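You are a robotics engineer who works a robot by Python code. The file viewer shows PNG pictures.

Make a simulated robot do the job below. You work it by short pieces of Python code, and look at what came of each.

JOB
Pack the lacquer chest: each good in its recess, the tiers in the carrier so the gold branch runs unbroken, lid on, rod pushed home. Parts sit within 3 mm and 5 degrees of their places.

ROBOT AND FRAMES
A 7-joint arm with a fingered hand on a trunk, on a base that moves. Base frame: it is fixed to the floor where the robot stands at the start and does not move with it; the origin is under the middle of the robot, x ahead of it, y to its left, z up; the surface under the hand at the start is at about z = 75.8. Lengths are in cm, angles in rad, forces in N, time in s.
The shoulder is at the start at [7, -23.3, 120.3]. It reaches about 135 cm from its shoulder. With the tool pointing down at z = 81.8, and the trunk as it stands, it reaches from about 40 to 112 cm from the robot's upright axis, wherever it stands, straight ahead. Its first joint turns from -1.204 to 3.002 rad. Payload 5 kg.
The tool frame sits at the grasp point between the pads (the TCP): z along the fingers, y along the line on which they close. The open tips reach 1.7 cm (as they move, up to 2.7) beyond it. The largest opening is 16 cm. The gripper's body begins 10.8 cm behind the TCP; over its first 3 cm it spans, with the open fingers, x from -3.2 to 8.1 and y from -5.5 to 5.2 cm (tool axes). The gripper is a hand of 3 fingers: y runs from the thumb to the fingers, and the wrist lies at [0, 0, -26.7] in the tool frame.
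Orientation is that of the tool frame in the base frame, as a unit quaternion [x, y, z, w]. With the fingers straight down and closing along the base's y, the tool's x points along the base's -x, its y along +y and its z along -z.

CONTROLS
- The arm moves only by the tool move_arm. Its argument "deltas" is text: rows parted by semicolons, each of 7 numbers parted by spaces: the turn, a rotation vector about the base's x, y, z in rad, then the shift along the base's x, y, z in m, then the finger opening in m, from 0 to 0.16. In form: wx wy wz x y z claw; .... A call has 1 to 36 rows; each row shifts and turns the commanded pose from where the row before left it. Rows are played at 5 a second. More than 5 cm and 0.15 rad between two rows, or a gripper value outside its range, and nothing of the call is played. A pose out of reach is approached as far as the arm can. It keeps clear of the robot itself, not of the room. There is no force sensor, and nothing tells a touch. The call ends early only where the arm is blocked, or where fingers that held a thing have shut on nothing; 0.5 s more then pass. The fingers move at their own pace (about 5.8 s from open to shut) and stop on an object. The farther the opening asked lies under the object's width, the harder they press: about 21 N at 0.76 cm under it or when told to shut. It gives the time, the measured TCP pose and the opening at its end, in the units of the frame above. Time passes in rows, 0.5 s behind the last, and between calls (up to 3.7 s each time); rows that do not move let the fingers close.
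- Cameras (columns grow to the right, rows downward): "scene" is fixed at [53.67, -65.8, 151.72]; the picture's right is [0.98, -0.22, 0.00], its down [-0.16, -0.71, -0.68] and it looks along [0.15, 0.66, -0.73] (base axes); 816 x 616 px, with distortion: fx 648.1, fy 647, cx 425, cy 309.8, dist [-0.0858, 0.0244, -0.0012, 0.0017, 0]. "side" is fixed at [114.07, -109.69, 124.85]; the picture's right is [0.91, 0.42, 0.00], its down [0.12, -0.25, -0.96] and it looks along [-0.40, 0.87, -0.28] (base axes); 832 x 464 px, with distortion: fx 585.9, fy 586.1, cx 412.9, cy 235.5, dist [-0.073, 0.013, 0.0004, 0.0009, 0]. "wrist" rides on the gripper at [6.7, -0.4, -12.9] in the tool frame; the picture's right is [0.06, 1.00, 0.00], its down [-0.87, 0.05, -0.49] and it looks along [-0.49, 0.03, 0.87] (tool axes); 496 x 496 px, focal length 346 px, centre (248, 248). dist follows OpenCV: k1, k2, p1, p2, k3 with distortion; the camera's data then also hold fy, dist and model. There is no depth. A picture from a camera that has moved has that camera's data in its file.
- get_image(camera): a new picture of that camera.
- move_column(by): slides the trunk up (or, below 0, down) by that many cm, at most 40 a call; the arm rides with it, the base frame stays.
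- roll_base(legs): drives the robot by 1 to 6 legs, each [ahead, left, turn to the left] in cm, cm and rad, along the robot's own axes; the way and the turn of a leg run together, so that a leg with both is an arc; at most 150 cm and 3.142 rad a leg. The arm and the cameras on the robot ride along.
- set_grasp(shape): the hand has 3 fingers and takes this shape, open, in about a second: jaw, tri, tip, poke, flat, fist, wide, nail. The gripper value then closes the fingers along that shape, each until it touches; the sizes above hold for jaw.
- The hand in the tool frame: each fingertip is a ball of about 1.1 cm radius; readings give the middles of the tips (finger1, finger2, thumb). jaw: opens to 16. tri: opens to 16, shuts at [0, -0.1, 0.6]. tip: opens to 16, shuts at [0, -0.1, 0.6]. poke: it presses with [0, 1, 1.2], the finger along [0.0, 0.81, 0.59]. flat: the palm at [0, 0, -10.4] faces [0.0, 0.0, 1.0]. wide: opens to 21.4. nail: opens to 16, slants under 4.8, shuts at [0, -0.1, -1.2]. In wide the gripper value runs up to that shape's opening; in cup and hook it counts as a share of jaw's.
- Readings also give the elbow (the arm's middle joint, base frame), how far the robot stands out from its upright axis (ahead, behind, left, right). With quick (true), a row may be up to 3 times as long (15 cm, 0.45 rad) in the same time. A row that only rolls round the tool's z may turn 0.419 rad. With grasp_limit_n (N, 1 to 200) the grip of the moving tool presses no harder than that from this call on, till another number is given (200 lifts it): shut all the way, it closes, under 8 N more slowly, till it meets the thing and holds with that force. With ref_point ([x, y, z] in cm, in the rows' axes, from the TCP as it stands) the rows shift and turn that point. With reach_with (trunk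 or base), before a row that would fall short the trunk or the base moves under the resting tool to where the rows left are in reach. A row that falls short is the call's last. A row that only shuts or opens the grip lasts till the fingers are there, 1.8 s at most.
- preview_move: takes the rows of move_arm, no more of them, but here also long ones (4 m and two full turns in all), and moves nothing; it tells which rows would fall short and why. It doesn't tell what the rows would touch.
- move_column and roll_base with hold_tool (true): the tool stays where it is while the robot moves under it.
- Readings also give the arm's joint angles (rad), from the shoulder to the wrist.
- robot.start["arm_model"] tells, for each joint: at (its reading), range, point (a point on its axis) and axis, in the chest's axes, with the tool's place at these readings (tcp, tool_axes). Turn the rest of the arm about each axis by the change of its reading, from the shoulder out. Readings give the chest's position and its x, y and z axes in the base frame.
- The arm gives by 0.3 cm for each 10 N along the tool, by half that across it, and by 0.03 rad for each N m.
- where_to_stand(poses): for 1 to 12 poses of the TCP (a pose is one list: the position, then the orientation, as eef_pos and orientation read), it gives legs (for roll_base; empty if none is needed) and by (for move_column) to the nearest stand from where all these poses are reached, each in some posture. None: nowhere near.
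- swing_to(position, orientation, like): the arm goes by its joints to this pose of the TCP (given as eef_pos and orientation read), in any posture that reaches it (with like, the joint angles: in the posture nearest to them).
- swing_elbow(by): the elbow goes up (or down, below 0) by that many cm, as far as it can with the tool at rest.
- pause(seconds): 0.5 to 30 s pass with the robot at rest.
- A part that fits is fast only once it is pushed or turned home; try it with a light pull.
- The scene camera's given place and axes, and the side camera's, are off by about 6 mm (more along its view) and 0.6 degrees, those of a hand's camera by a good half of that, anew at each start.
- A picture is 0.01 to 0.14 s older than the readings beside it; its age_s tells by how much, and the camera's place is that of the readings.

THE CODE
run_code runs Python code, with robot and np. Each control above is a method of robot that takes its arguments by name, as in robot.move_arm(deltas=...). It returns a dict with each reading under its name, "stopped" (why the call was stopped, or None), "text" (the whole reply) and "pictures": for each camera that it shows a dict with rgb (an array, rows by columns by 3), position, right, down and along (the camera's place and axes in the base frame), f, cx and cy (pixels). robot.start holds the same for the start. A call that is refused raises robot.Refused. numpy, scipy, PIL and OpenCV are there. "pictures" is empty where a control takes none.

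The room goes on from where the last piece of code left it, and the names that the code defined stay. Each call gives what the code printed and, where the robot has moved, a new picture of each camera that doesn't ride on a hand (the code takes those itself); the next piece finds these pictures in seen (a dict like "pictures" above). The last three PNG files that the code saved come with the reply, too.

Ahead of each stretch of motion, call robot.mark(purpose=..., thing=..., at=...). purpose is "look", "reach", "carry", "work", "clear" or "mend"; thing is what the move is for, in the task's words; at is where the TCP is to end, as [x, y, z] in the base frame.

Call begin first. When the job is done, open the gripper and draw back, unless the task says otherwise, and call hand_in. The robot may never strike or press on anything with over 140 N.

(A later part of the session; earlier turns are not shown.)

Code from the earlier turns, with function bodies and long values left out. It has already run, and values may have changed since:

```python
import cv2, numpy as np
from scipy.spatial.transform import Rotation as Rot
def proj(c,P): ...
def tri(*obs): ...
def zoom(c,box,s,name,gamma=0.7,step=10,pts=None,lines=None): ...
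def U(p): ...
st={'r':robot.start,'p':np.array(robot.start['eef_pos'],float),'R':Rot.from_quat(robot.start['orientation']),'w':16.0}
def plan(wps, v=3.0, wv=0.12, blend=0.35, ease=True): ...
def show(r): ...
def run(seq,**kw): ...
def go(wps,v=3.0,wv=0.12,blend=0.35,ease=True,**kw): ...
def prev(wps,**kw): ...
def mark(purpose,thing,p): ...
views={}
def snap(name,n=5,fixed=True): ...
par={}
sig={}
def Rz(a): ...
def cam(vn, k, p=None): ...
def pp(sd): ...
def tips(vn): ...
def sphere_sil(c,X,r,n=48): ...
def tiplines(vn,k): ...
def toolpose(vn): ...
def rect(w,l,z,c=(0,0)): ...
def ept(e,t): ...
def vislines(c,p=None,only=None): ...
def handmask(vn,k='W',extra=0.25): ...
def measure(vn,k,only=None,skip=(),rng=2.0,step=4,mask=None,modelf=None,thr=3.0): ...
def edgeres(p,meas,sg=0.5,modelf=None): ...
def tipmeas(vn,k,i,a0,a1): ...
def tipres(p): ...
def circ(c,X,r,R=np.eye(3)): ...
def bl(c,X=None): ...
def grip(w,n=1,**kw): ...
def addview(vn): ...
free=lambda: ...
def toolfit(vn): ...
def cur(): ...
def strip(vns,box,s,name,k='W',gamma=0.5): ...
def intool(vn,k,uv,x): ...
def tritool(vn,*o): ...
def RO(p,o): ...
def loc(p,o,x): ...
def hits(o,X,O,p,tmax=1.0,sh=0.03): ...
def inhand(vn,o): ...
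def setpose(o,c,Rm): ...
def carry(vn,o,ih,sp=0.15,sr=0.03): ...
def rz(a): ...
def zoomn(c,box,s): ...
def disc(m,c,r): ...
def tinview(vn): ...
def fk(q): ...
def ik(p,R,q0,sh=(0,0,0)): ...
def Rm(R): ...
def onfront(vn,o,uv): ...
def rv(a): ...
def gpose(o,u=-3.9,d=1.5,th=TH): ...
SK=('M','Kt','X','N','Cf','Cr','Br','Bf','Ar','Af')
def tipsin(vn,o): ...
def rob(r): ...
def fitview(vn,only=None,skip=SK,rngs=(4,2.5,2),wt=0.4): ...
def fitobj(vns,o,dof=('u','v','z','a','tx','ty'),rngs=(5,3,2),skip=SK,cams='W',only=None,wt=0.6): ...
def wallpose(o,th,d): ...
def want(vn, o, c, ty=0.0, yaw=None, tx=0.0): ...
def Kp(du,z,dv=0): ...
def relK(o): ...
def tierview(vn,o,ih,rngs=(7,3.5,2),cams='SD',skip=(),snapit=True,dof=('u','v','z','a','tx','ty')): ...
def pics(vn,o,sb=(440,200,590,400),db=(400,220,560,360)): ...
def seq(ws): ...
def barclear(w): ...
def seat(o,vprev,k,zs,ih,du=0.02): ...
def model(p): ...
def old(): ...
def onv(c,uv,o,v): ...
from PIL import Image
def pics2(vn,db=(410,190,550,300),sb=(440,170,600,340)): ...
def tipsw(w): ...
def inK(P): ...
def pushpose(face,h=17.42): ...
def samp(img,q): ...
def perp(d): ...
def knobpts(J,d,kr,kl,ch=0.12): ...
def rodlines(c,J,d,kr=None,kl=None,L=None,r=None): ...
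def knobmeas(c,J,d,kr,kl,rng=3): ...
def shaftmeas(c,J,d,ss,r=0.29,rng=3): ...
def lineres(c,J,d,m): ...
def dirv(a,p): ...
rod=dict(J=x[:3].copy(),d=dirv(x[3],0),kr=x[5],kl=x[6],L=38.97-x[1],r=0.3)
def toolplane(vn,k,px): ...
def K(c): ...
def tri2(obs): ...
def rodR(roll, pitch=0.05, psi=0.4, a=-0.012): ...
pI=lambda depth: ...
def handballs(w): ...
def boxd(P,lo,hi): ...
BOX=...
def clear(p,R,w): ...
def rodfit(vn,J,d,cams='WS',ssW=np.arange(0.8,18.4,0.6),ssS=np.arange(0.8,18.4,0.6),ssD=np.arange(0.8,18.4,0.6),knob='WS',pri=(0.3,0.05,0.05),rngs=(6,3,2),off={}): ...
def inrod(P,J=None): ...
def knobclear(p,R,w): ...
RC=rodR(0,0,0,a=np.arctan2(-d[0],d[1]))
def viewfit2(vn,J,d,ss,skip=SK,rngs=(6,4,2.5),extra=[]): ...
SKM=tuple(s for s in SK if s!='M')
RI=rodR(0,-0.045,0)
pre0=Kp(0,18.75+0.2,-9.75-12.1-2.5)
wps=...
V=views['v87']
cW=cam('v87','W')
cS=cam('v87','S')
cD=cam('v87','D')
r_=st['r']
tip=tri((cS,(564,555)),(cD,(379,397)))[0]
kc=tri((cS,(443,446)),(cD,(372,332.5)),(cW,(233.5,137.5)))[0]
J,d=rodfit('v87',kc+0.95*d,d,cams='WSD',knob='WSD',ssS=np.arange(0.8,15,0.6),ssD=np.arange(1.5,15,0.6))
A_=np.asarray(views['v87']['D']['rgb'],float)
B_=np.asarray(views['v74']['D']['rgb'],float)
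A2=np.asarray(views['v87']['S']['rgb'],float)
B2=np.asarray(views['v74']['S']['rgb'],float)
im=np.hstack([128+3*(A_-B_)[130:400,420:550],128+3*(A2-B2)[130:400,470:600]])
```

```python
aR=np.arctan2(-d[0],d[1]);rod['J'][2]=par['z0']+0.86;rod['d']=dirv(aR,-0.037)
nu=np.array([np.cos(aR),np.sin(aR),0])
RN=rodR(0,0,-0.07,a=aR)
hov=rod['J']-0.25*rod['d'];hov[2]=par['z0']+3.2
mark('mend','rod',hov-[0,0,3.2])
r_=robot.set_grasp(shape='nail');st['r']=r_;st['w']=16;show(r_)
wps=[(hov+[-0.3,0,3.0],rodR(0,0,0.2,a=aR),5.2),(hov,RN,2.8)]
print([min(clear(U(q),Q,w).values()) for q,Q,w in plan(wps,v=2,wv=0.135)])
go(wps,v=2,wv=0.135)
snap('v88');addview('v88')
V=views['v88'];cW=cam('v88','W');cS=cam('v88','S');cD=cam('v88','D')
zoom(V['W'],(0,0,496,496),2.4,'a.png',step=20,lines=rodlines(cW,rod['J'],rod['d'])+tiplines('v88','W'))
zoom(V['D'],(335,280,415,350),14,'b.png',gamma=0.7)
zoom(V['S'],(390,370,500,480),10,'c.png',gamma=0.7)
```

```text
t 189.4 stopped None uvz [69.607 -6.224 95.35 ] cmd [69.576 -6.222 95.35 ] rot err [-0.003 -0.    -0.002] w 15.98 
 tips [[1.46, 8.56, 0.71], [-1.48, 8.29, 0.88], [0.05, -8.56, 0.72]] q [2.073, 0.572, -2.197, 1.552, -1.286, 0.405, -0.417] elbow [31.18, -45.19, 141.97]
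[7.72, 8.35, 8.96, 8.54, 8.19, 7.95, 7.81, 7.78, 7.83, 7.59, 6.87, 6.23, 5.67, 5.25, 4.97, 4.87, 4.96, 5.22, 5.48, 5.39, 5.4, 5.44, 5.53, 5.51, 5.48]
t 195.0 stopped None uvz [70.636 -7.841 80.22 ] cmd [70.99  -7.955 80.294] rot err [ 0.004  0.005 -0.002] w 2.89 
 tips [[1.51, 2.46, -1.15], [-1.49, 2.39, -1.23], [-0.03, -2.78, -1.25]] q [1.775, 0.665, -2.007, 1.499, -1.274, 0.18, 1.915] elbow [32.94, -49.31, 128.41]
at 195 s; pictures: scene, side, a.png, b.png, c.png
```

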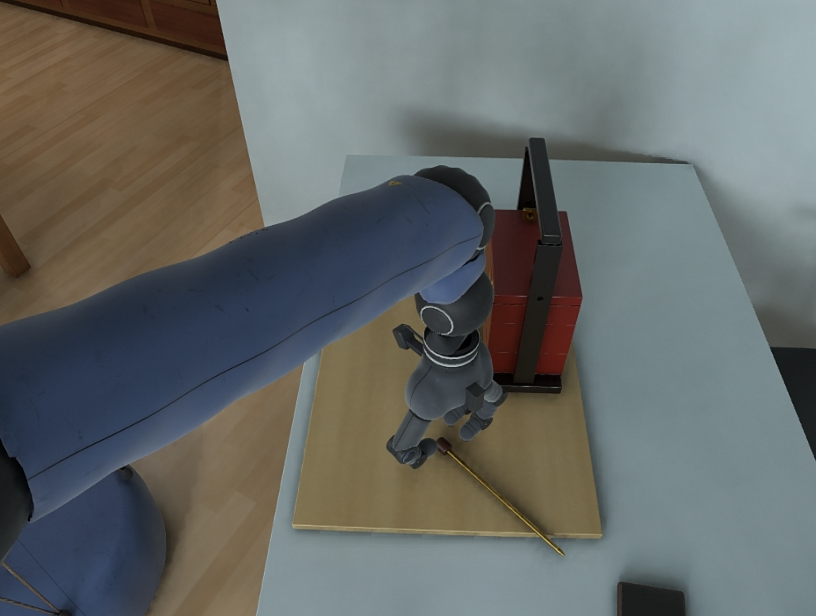

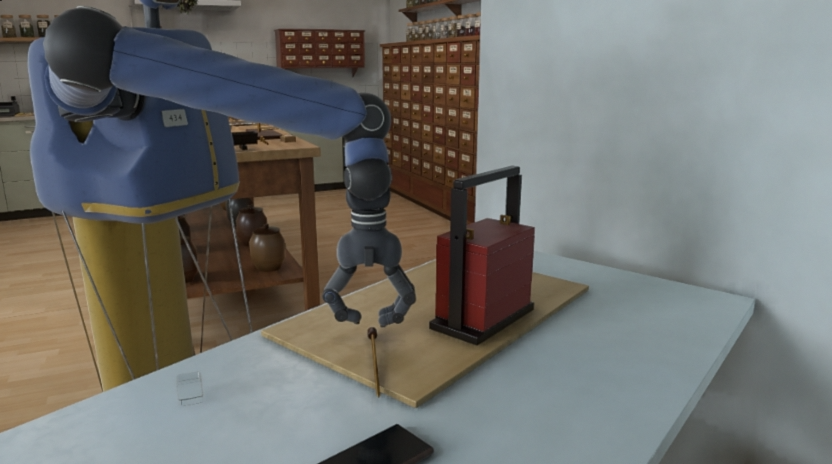

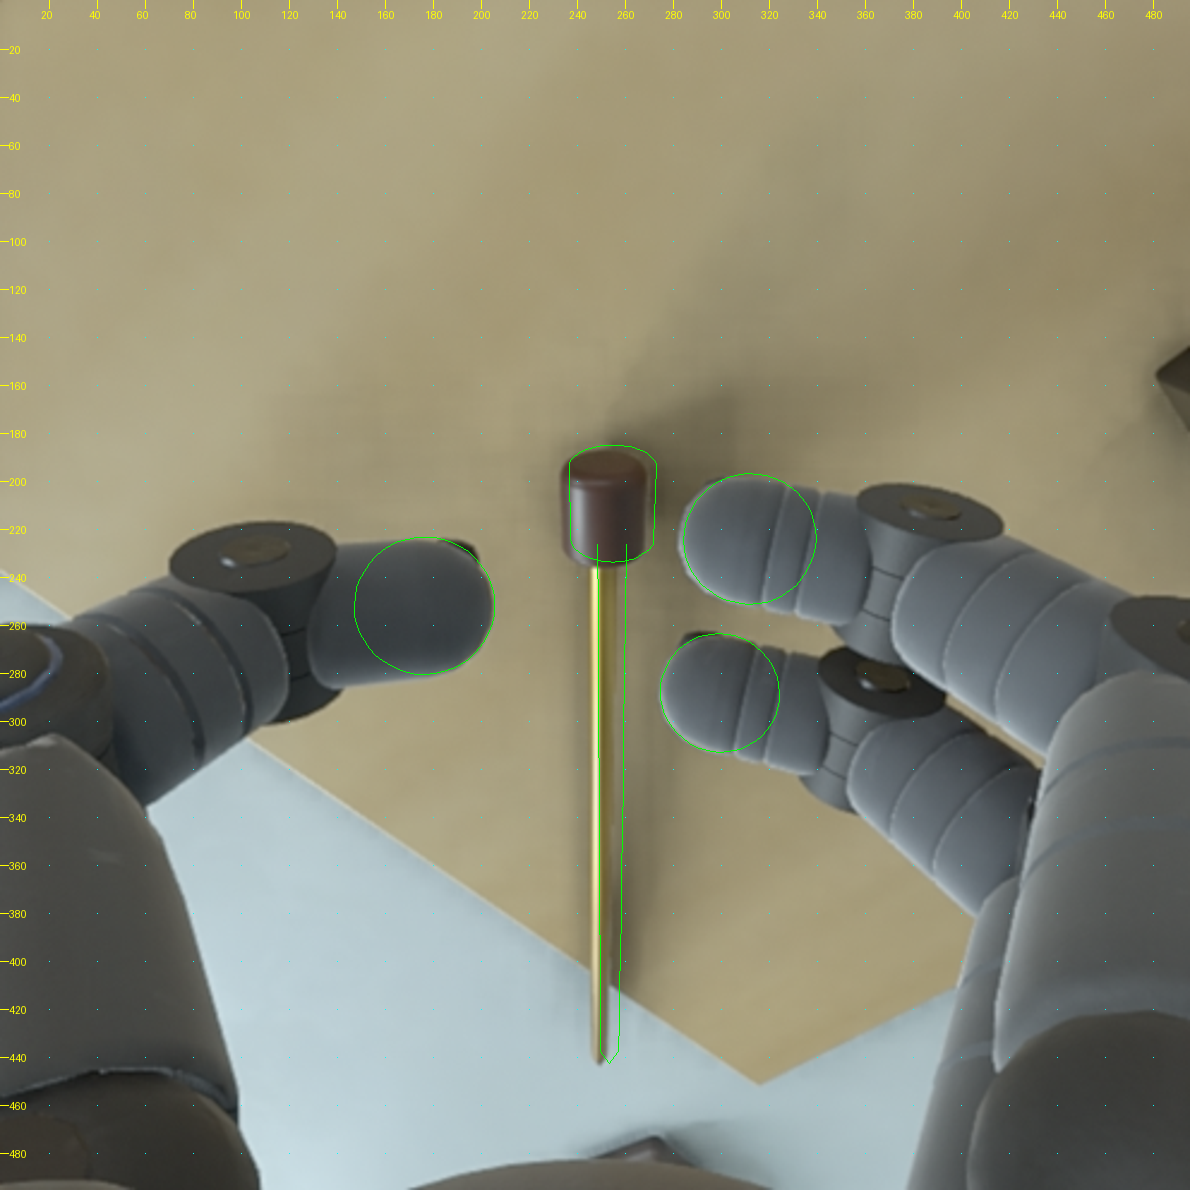

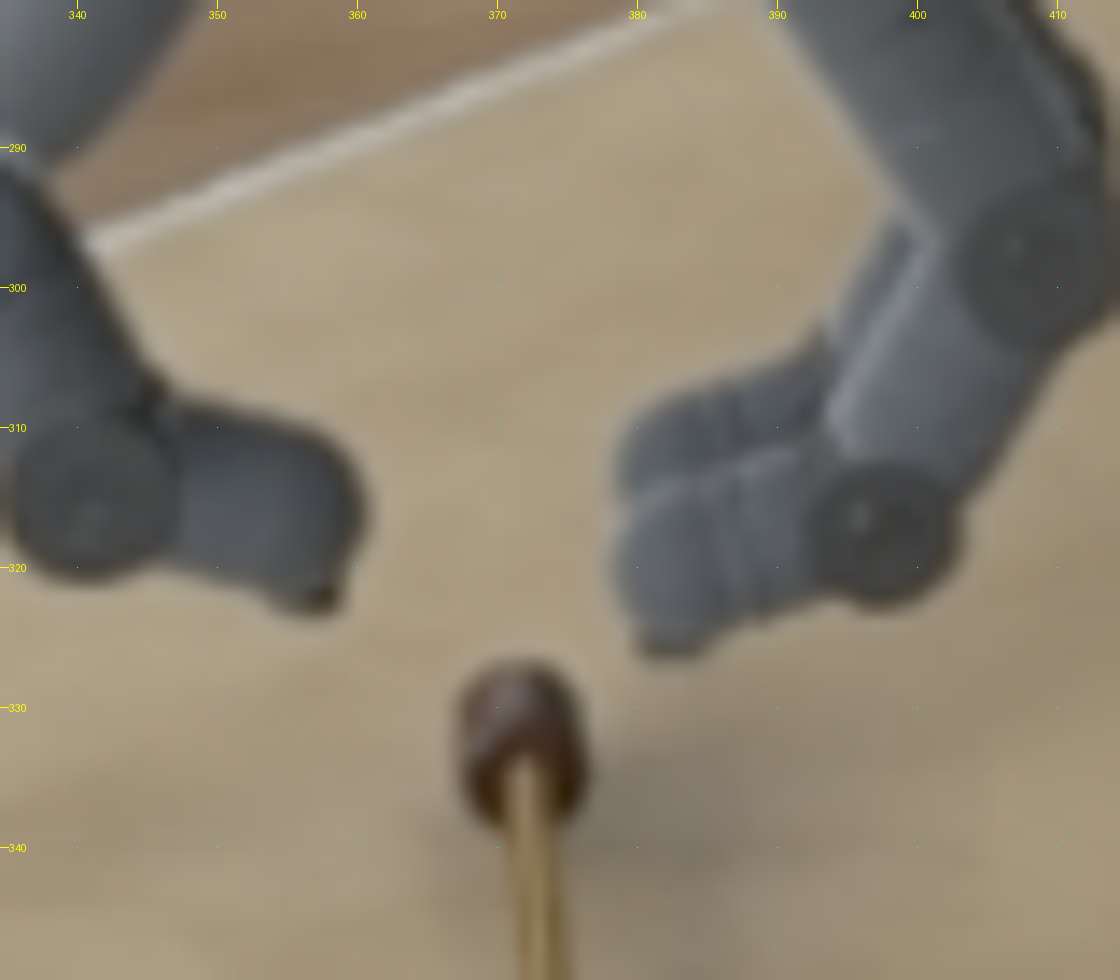

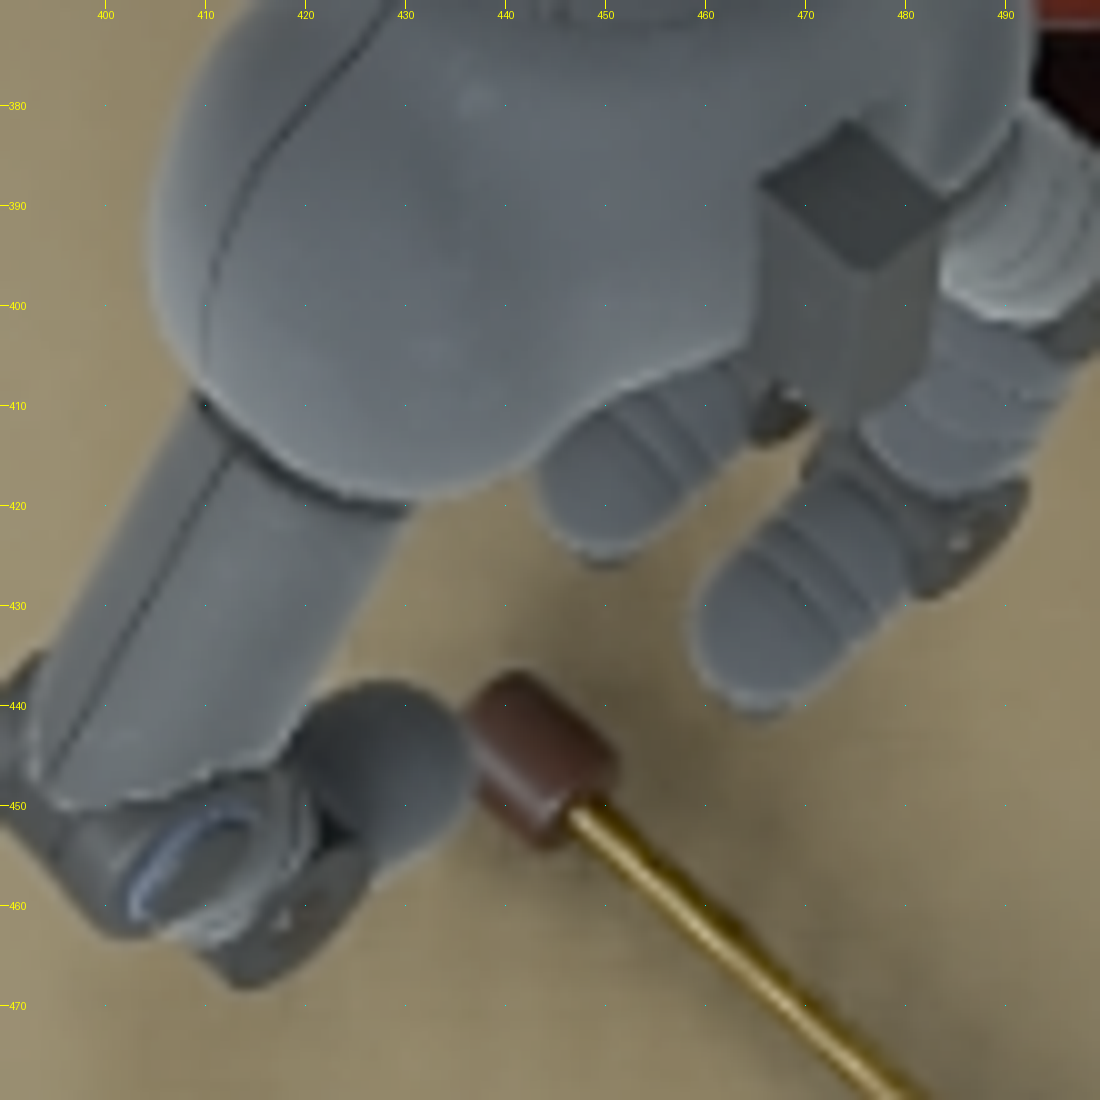

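```python
for k in range(3): sig[f'v88p{k}']=(0,0.15)
viewfit2('v88',rod['J'],rod['d'],np.arange(0.8,18,0.6),skip=SKM,rngs=(8,4,2.5))
cW=cam('v88','W');p,R=toolfit('v88');print(Rot.from_matrix(R@Rm(st['R']).T).as_rotvec())
print(inrod(p+np.array(V['r']['fingertips'])@R.T))
print('thumb',tri((cS,(428,446.3)),(cD,(354.6,315.8))),p+R@V['r']['fingertips'][2])
print('f2',tri((cS,(466.6,432.8)),(cD,(383.9,319.6))),p+R@V['r']['fingertips'][1])
zoom(V['W'],(0,0,496,496),2.4,'a.png',step=20,lines=rodlines(cW,rod['J'],rod['d'])+vislines(cW,only='KM'))
zoom(V['D'],(335,280,415,350),14,'b.png',gamma=0.7,lines=rodlines(cD,rod['J'],rod['d'])+tiplines('v88','D'))
zoom(V['S'],(390,370,500,480),10,'c.png',gamma=0.7,lines=rodlines(cS,rod['J'],rod['d'])+tiplines('v88','S'))
```

```text
v88 3 45 29 [70.545 -7.839 80.507] [-0.446  0.117  0.213] [np.float64(0.059), np.float64(0.345), np.float64(0.243), np.float64(0.003), np.float64(0.003), np.float64(0.001)]
[-0.005  0.005 -0.003]
[[-2.345 -2.113  3.685]
 [-2.057  0.869  3.768]
 [ 2.992 -0.965  3.823]]
thumb (array([68.533, -9.826, 81.626]), [array([-0.1,  0.1]), array([ 0.1, -0.1])]) [68.495 -9.704 81.777]
f2 (array([73.444, -7.543, 81.43 ]), [array([ 0.3, -0.5]), array([-0.3,  0.2])]) [73.326 -7.354 81.722]
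at 195 s; pictures: a.png, b.png, c.png
```

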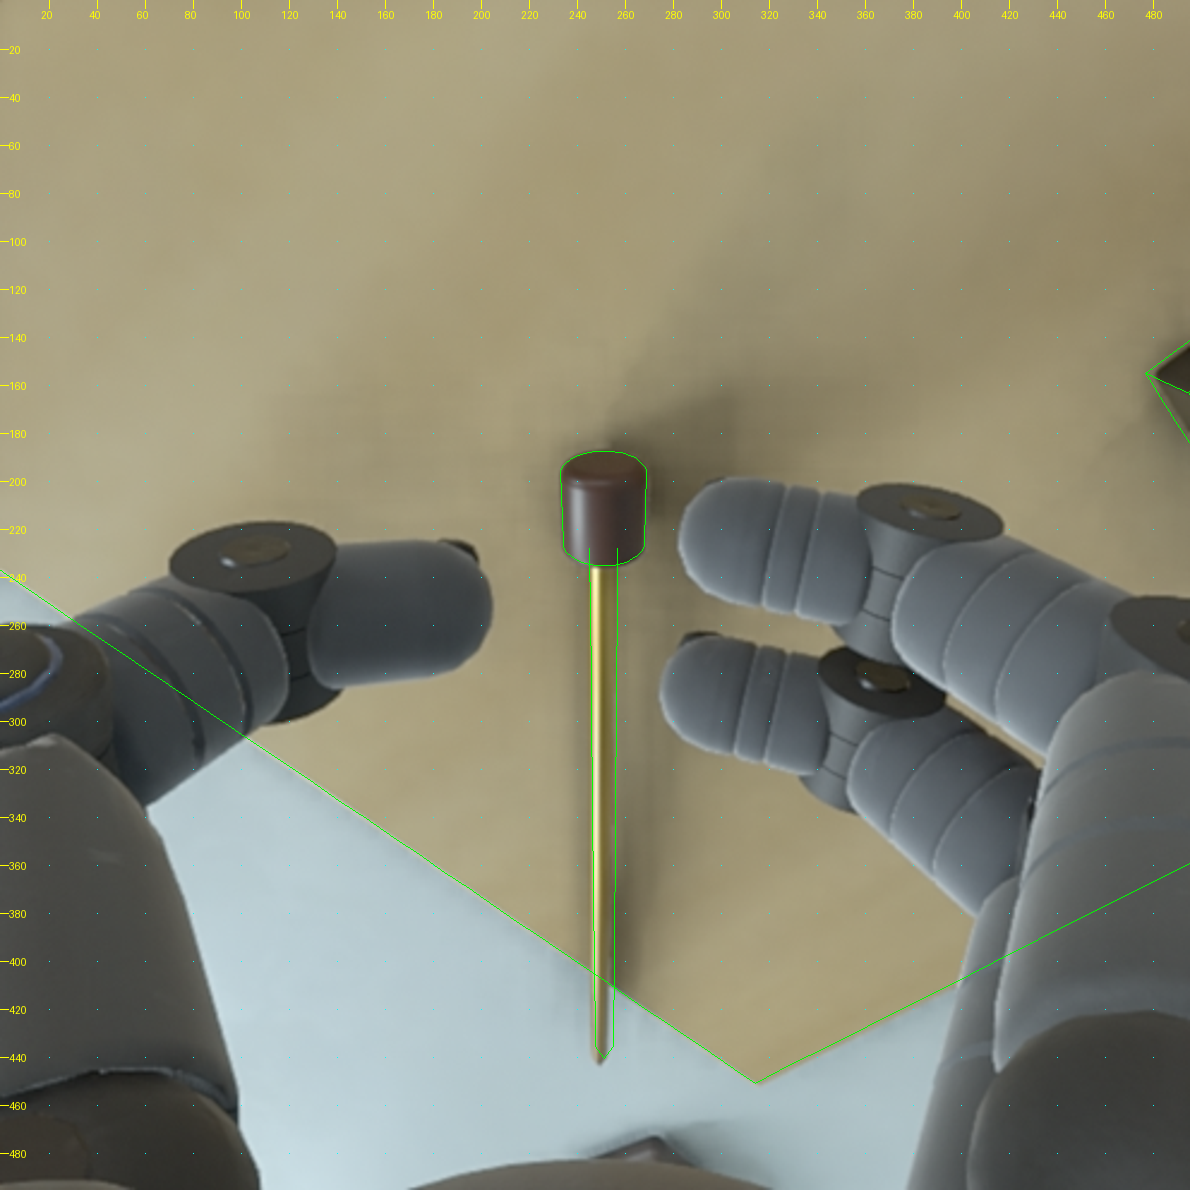

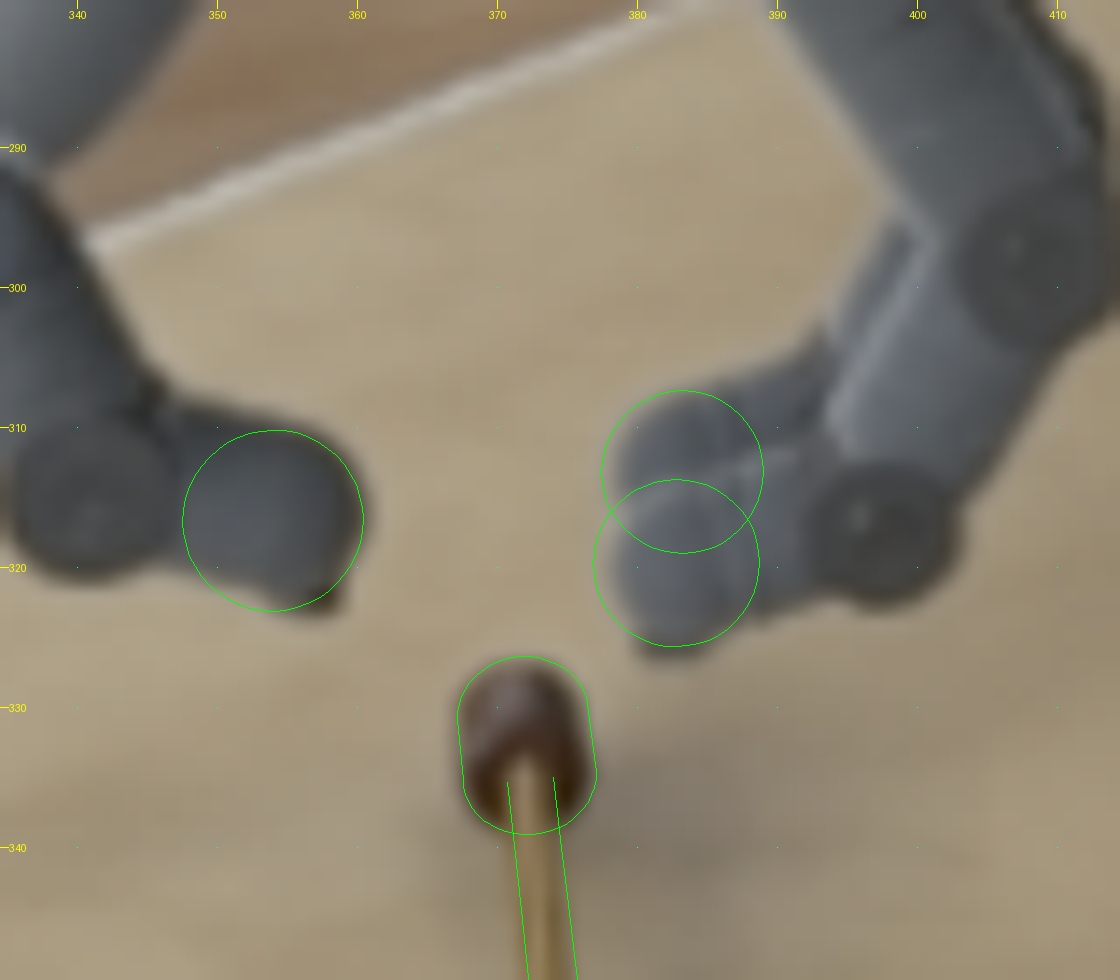

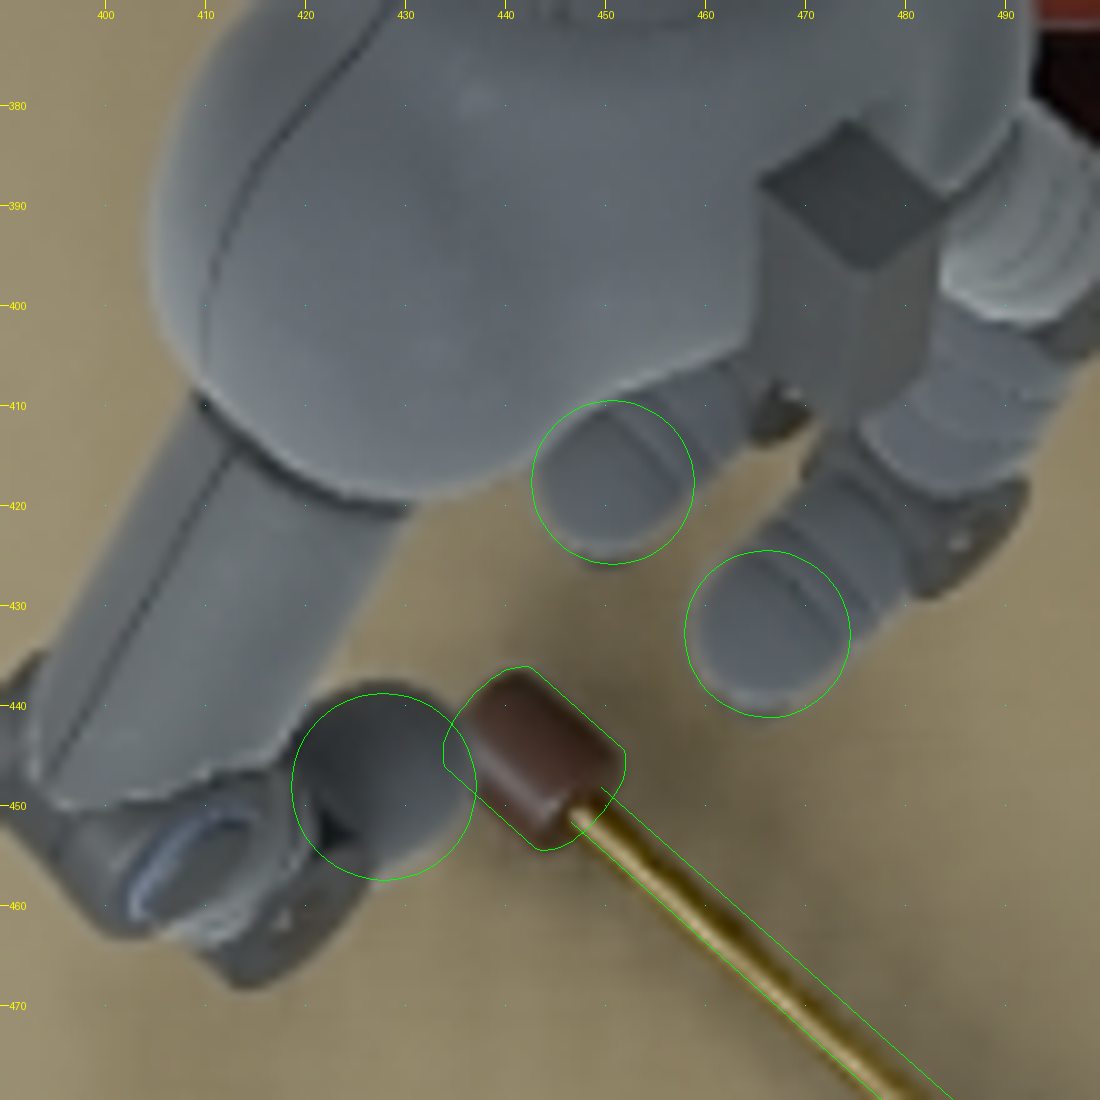

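```python
aR=aR-0.004;rod['d']=dirv(aR,-0.037);nu=np.array([np.cos(aR),np.sin(aR),0])
RN=rodR(0,-0.02,0,a=aR)
gN=rod['J']+2.8*rod['d'];gN[2]=par['z0']+0.4
err=np.array([-0.33,0.05,0.02])
mark('mend','rod',gN)
go([(gN+[0,0,1.6]-err,RN,2.0),(gN-err,RN,1.7)],v=1.1)
snap('v89');addview('v89')
for k in range(3): sig[f'v89p{k}']=(0,0.15)
V=views['v89'];cS=cam('v89','S');cD=cam('v89','D')
viewfit2('v89',rod['J'],rod['d'],np.arange(0.8,18,0.6),skip=SKM,rngs=(8,4,2.5))
cW=cam('v89','W');p,R=toolfit('v89');print(p-gN,inrod(p+np.array(V['r']['fingertips'])@R.T))
zoom(V['W'],(0,0,496,496),2.4,'a.png',step=20,lines=rodlines(cW,rod['J'],rod['d'])+vislines(cW,only='KM'))
zoom(V['D'],(340,305,410,360),16,'b.png',gamma=0.7)
zoom(V['S'],(410,410,510,500),10,'c.png',gamma=0.7,lines=tiplines('v89','S'))
```

```text
t 196.9 stopped None uvz [73.502 -9.911 77.43 ] cmd [ 73.501 -10.134  77.474] rot err [ 0.     0.001 -0.005] w 1.92 
 tips [[1.49, 2.01, -1.14], [-1.5, 2.01, -1.15], [0.0, -2.17, -1.29]] q [1.738, 0.66, -2.023, 1.4, -1.243, 0.201, 1.765] elbow [33.48, -48.97, 126.48]
v89 1 41 29 [ 73.451 -10.017  77.749] [-0.05   0.118  0.275] [np.float64(0.058), np.float64(0.231), np.float64(0.278), np.float64(0.003), np.float64(0.001), np.float64(0.001)]
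[0.28  0.068 0.255] [[-2.258  1.447  0.956]
 [-2.254  4.436  0.916]
 [ 1.924  2.927  1.089]]
at 197 s; pictures: scene, side, a.png, b.png, c.png
```

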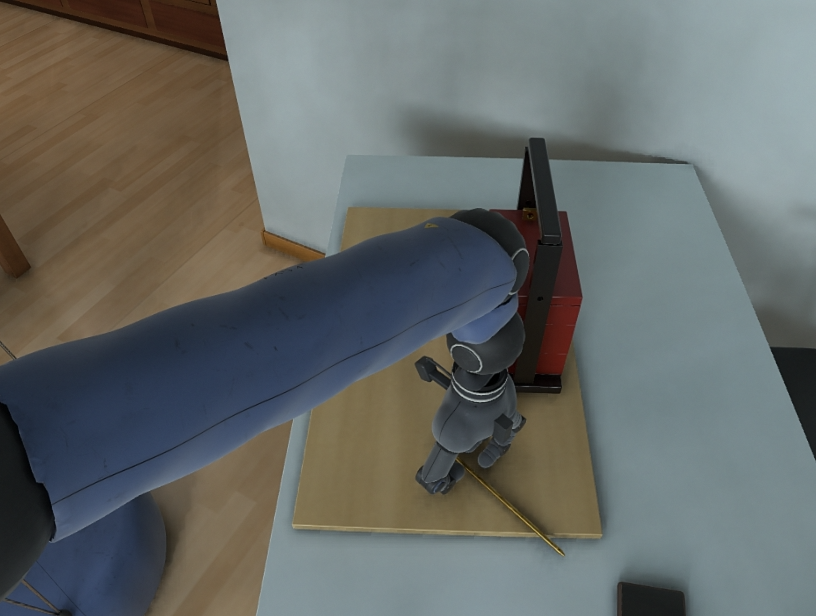

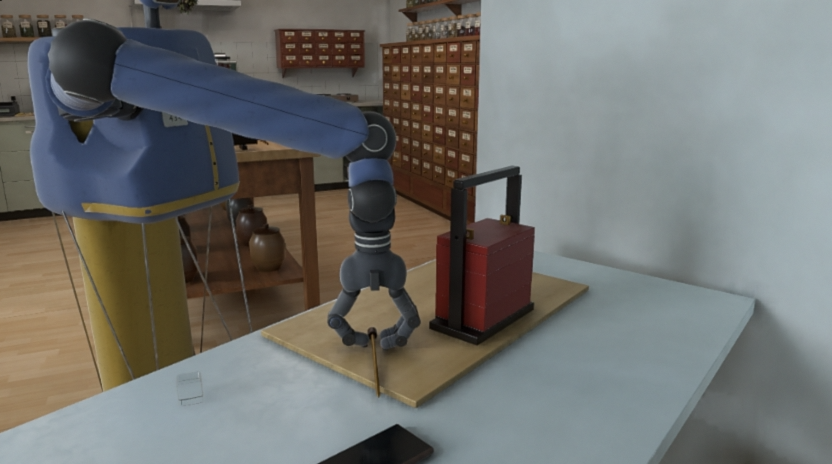

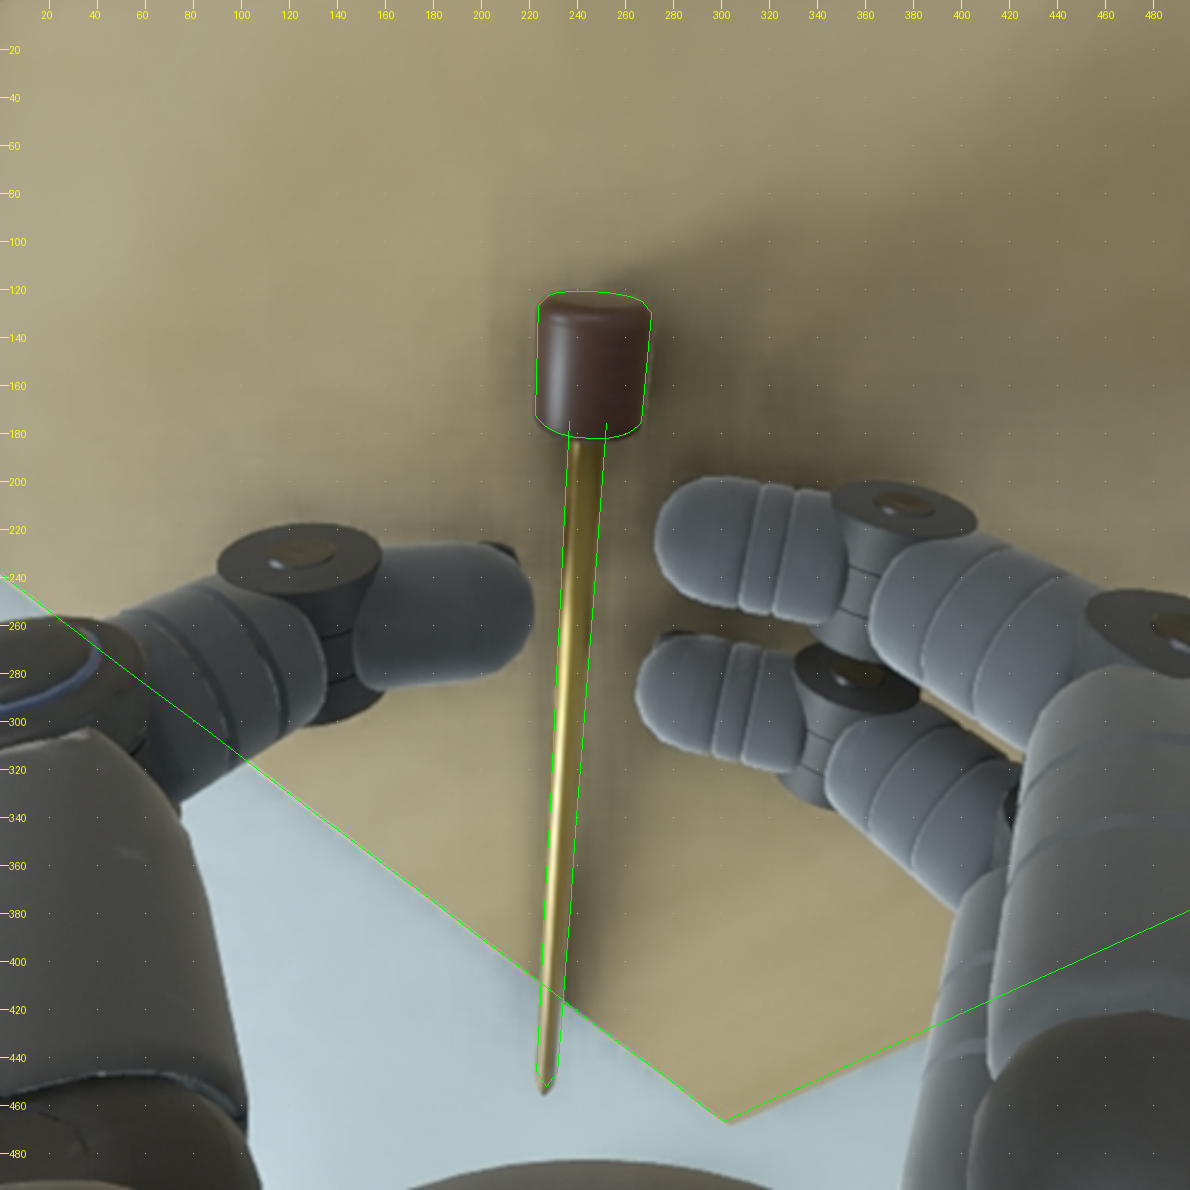

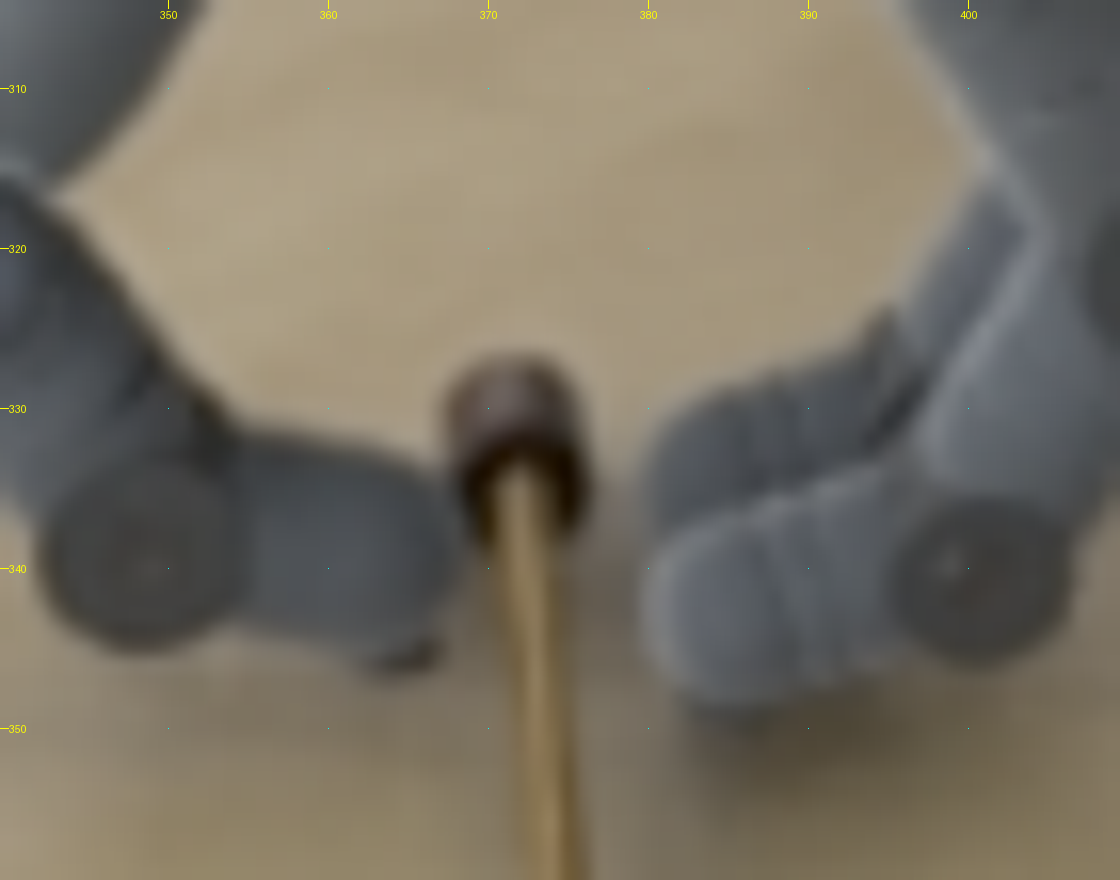

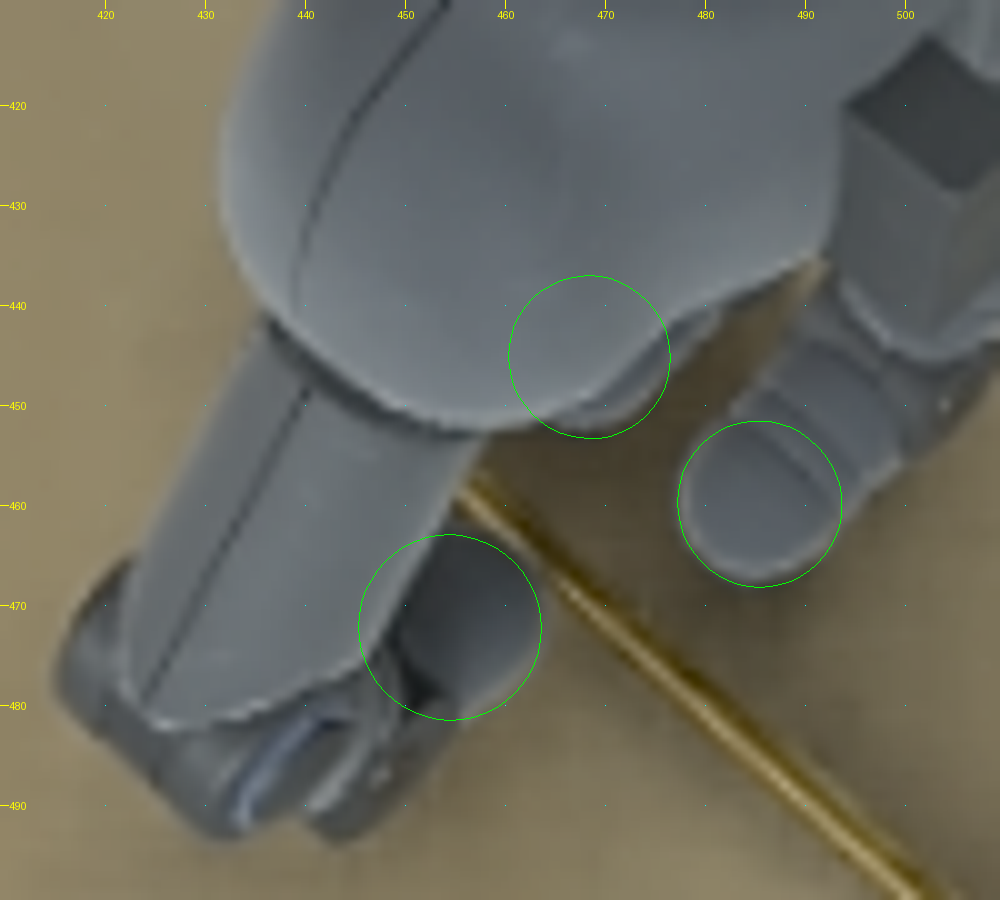

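```python
print(proj(cD,[rod['J']+2.9*rod['d'],rod['J']+2.9*rod['d']-[0,0,0.5]]))
a=cur()+0.2*nu-0.08*rod['d']+[0,0,-0.05]
mark('mend','rod',a)
run(seq([(a,RN,1.4),(a,RN,0),(a,RN,0),(a,RN,0)]),grasp_limit_n=6)
snap('v90');addview('v90')
V=views['v90'];cS=cam('v90','S');cD=cam('v90','D');cW=cam('v90','W')
zoom(V['W'],(100,100,400,480),3,'a.png',step=20)
zoom(V['D'],(340,305,410,400),11,'b.png',gamma=0.7)
```

```text
[[373.203 342.98 ]
 [373.27  345.545]]
t 198.7 stopped None uvz [73.128 -9.944 77.43 ] cmd [ 73.304 -10.222  77.427] rot err [ 0.     0.001 -0.005] w 0.0 
 tips [[1.54, 1.0, -1.2], [-1.48, 0.89, -1.18], [0.02, -1.22, -1.32]] q [1.738, 0.665, -2.021, 1.412, -1.243, 0.197, 1.772] elbow [33.14, -49.22, 126.62]
at 199 s; pictures: scene, side, a.png, b.png
```

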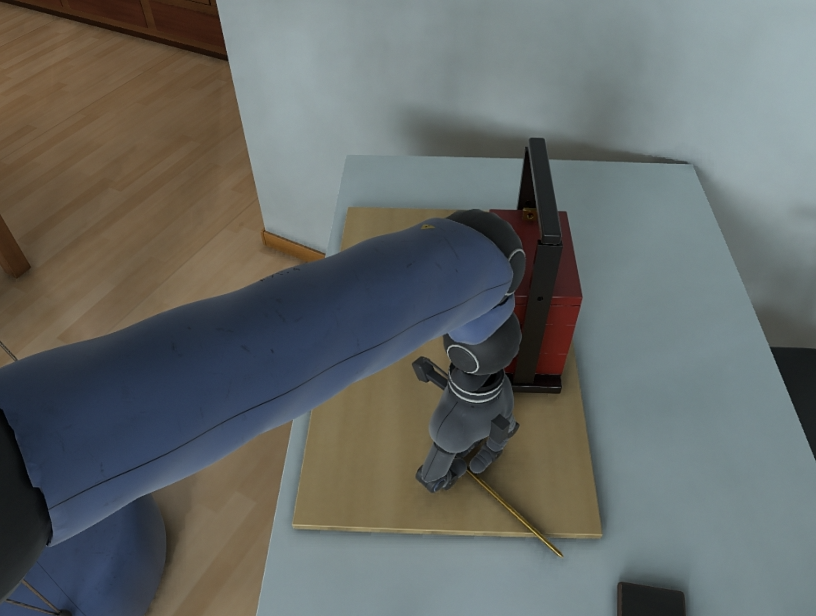

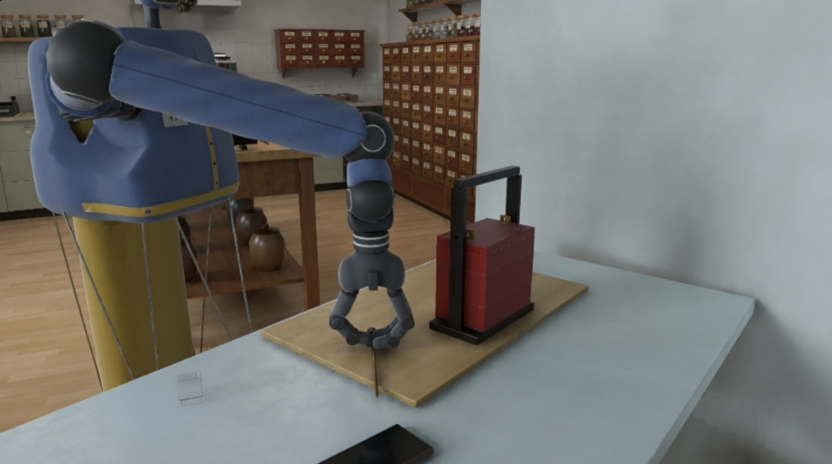

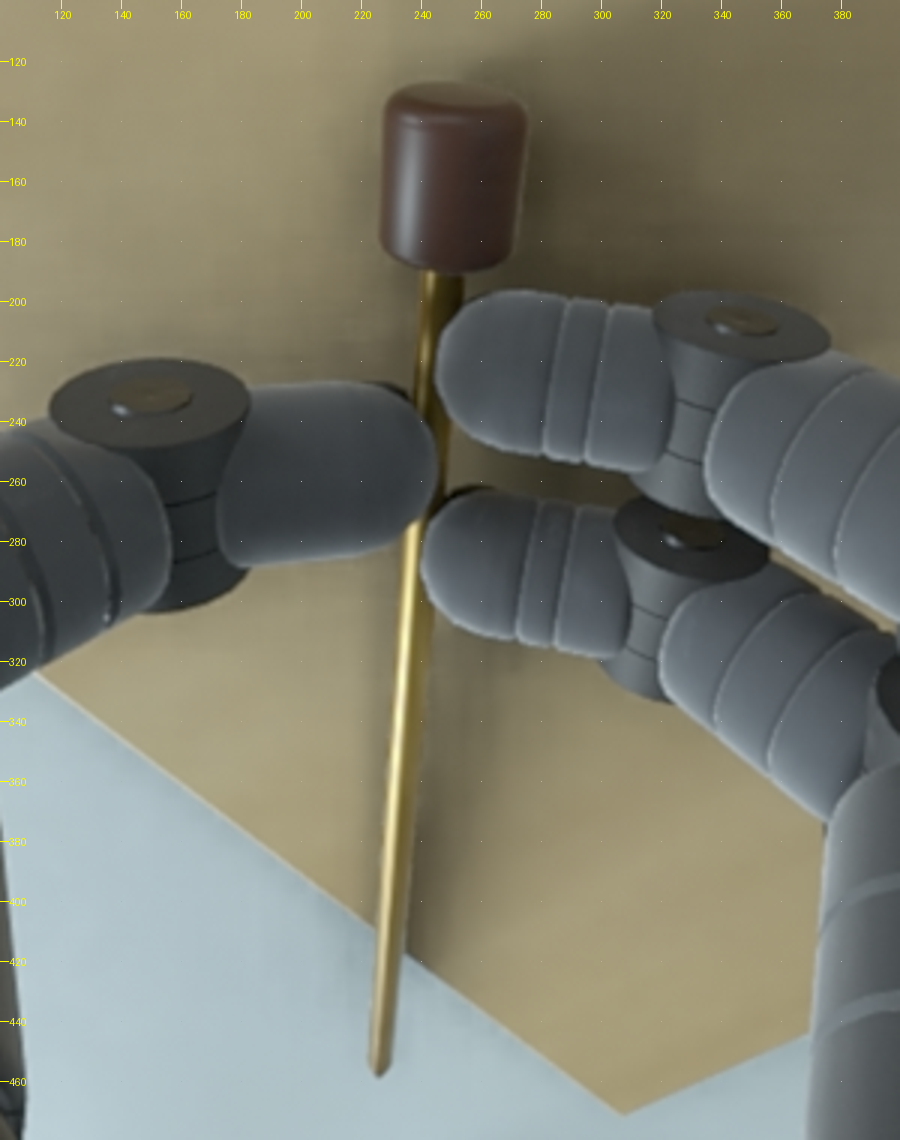

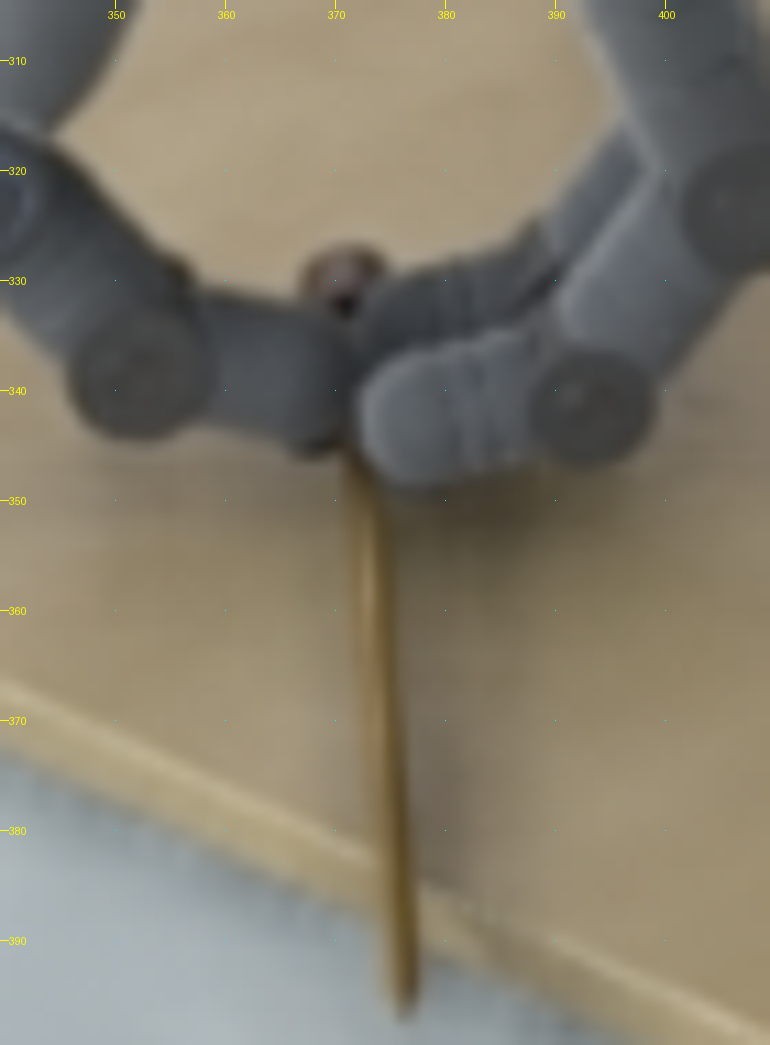

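```python
c0=cur()
mark('carry','rod',c0+[0,0,1.7])
run(seq([(c0+[0,0,0.3],RN,0),(c0+[0,0,1.0],RN,0),(c0+[0,0,1.7],RN,0)]))
snap('v91');addview('v91')
V=views['v91'];cS=cam('v91','S');cD=cam('v91','D');cW=cam('v91','W')
zoom(V['W'],(100,100,400,496),3,'a.png',step=20)
zoom(V['D'],(340,295,410,400),10,'b.png',gamma=0.7)
```

```text
t 199.7 stopped None uvz [73.109 -9.949 79.12 ] cmd [ 73.304 -10.222  79.127] rot err [-0.    -0.001 -0.005] w 0.0 
 tips [[1.54, 1.0, -1.2], [-1.48, 0.89, -1.18], [0.02, -1.22, -1.32]] q [1.768, 0.665, -2.033, 1.424, -1.251, 0.215, 1.778] elbow [33.09, -49.27, 127.75]
at 200 s; pictures: scene, side, a.png, b.png
```

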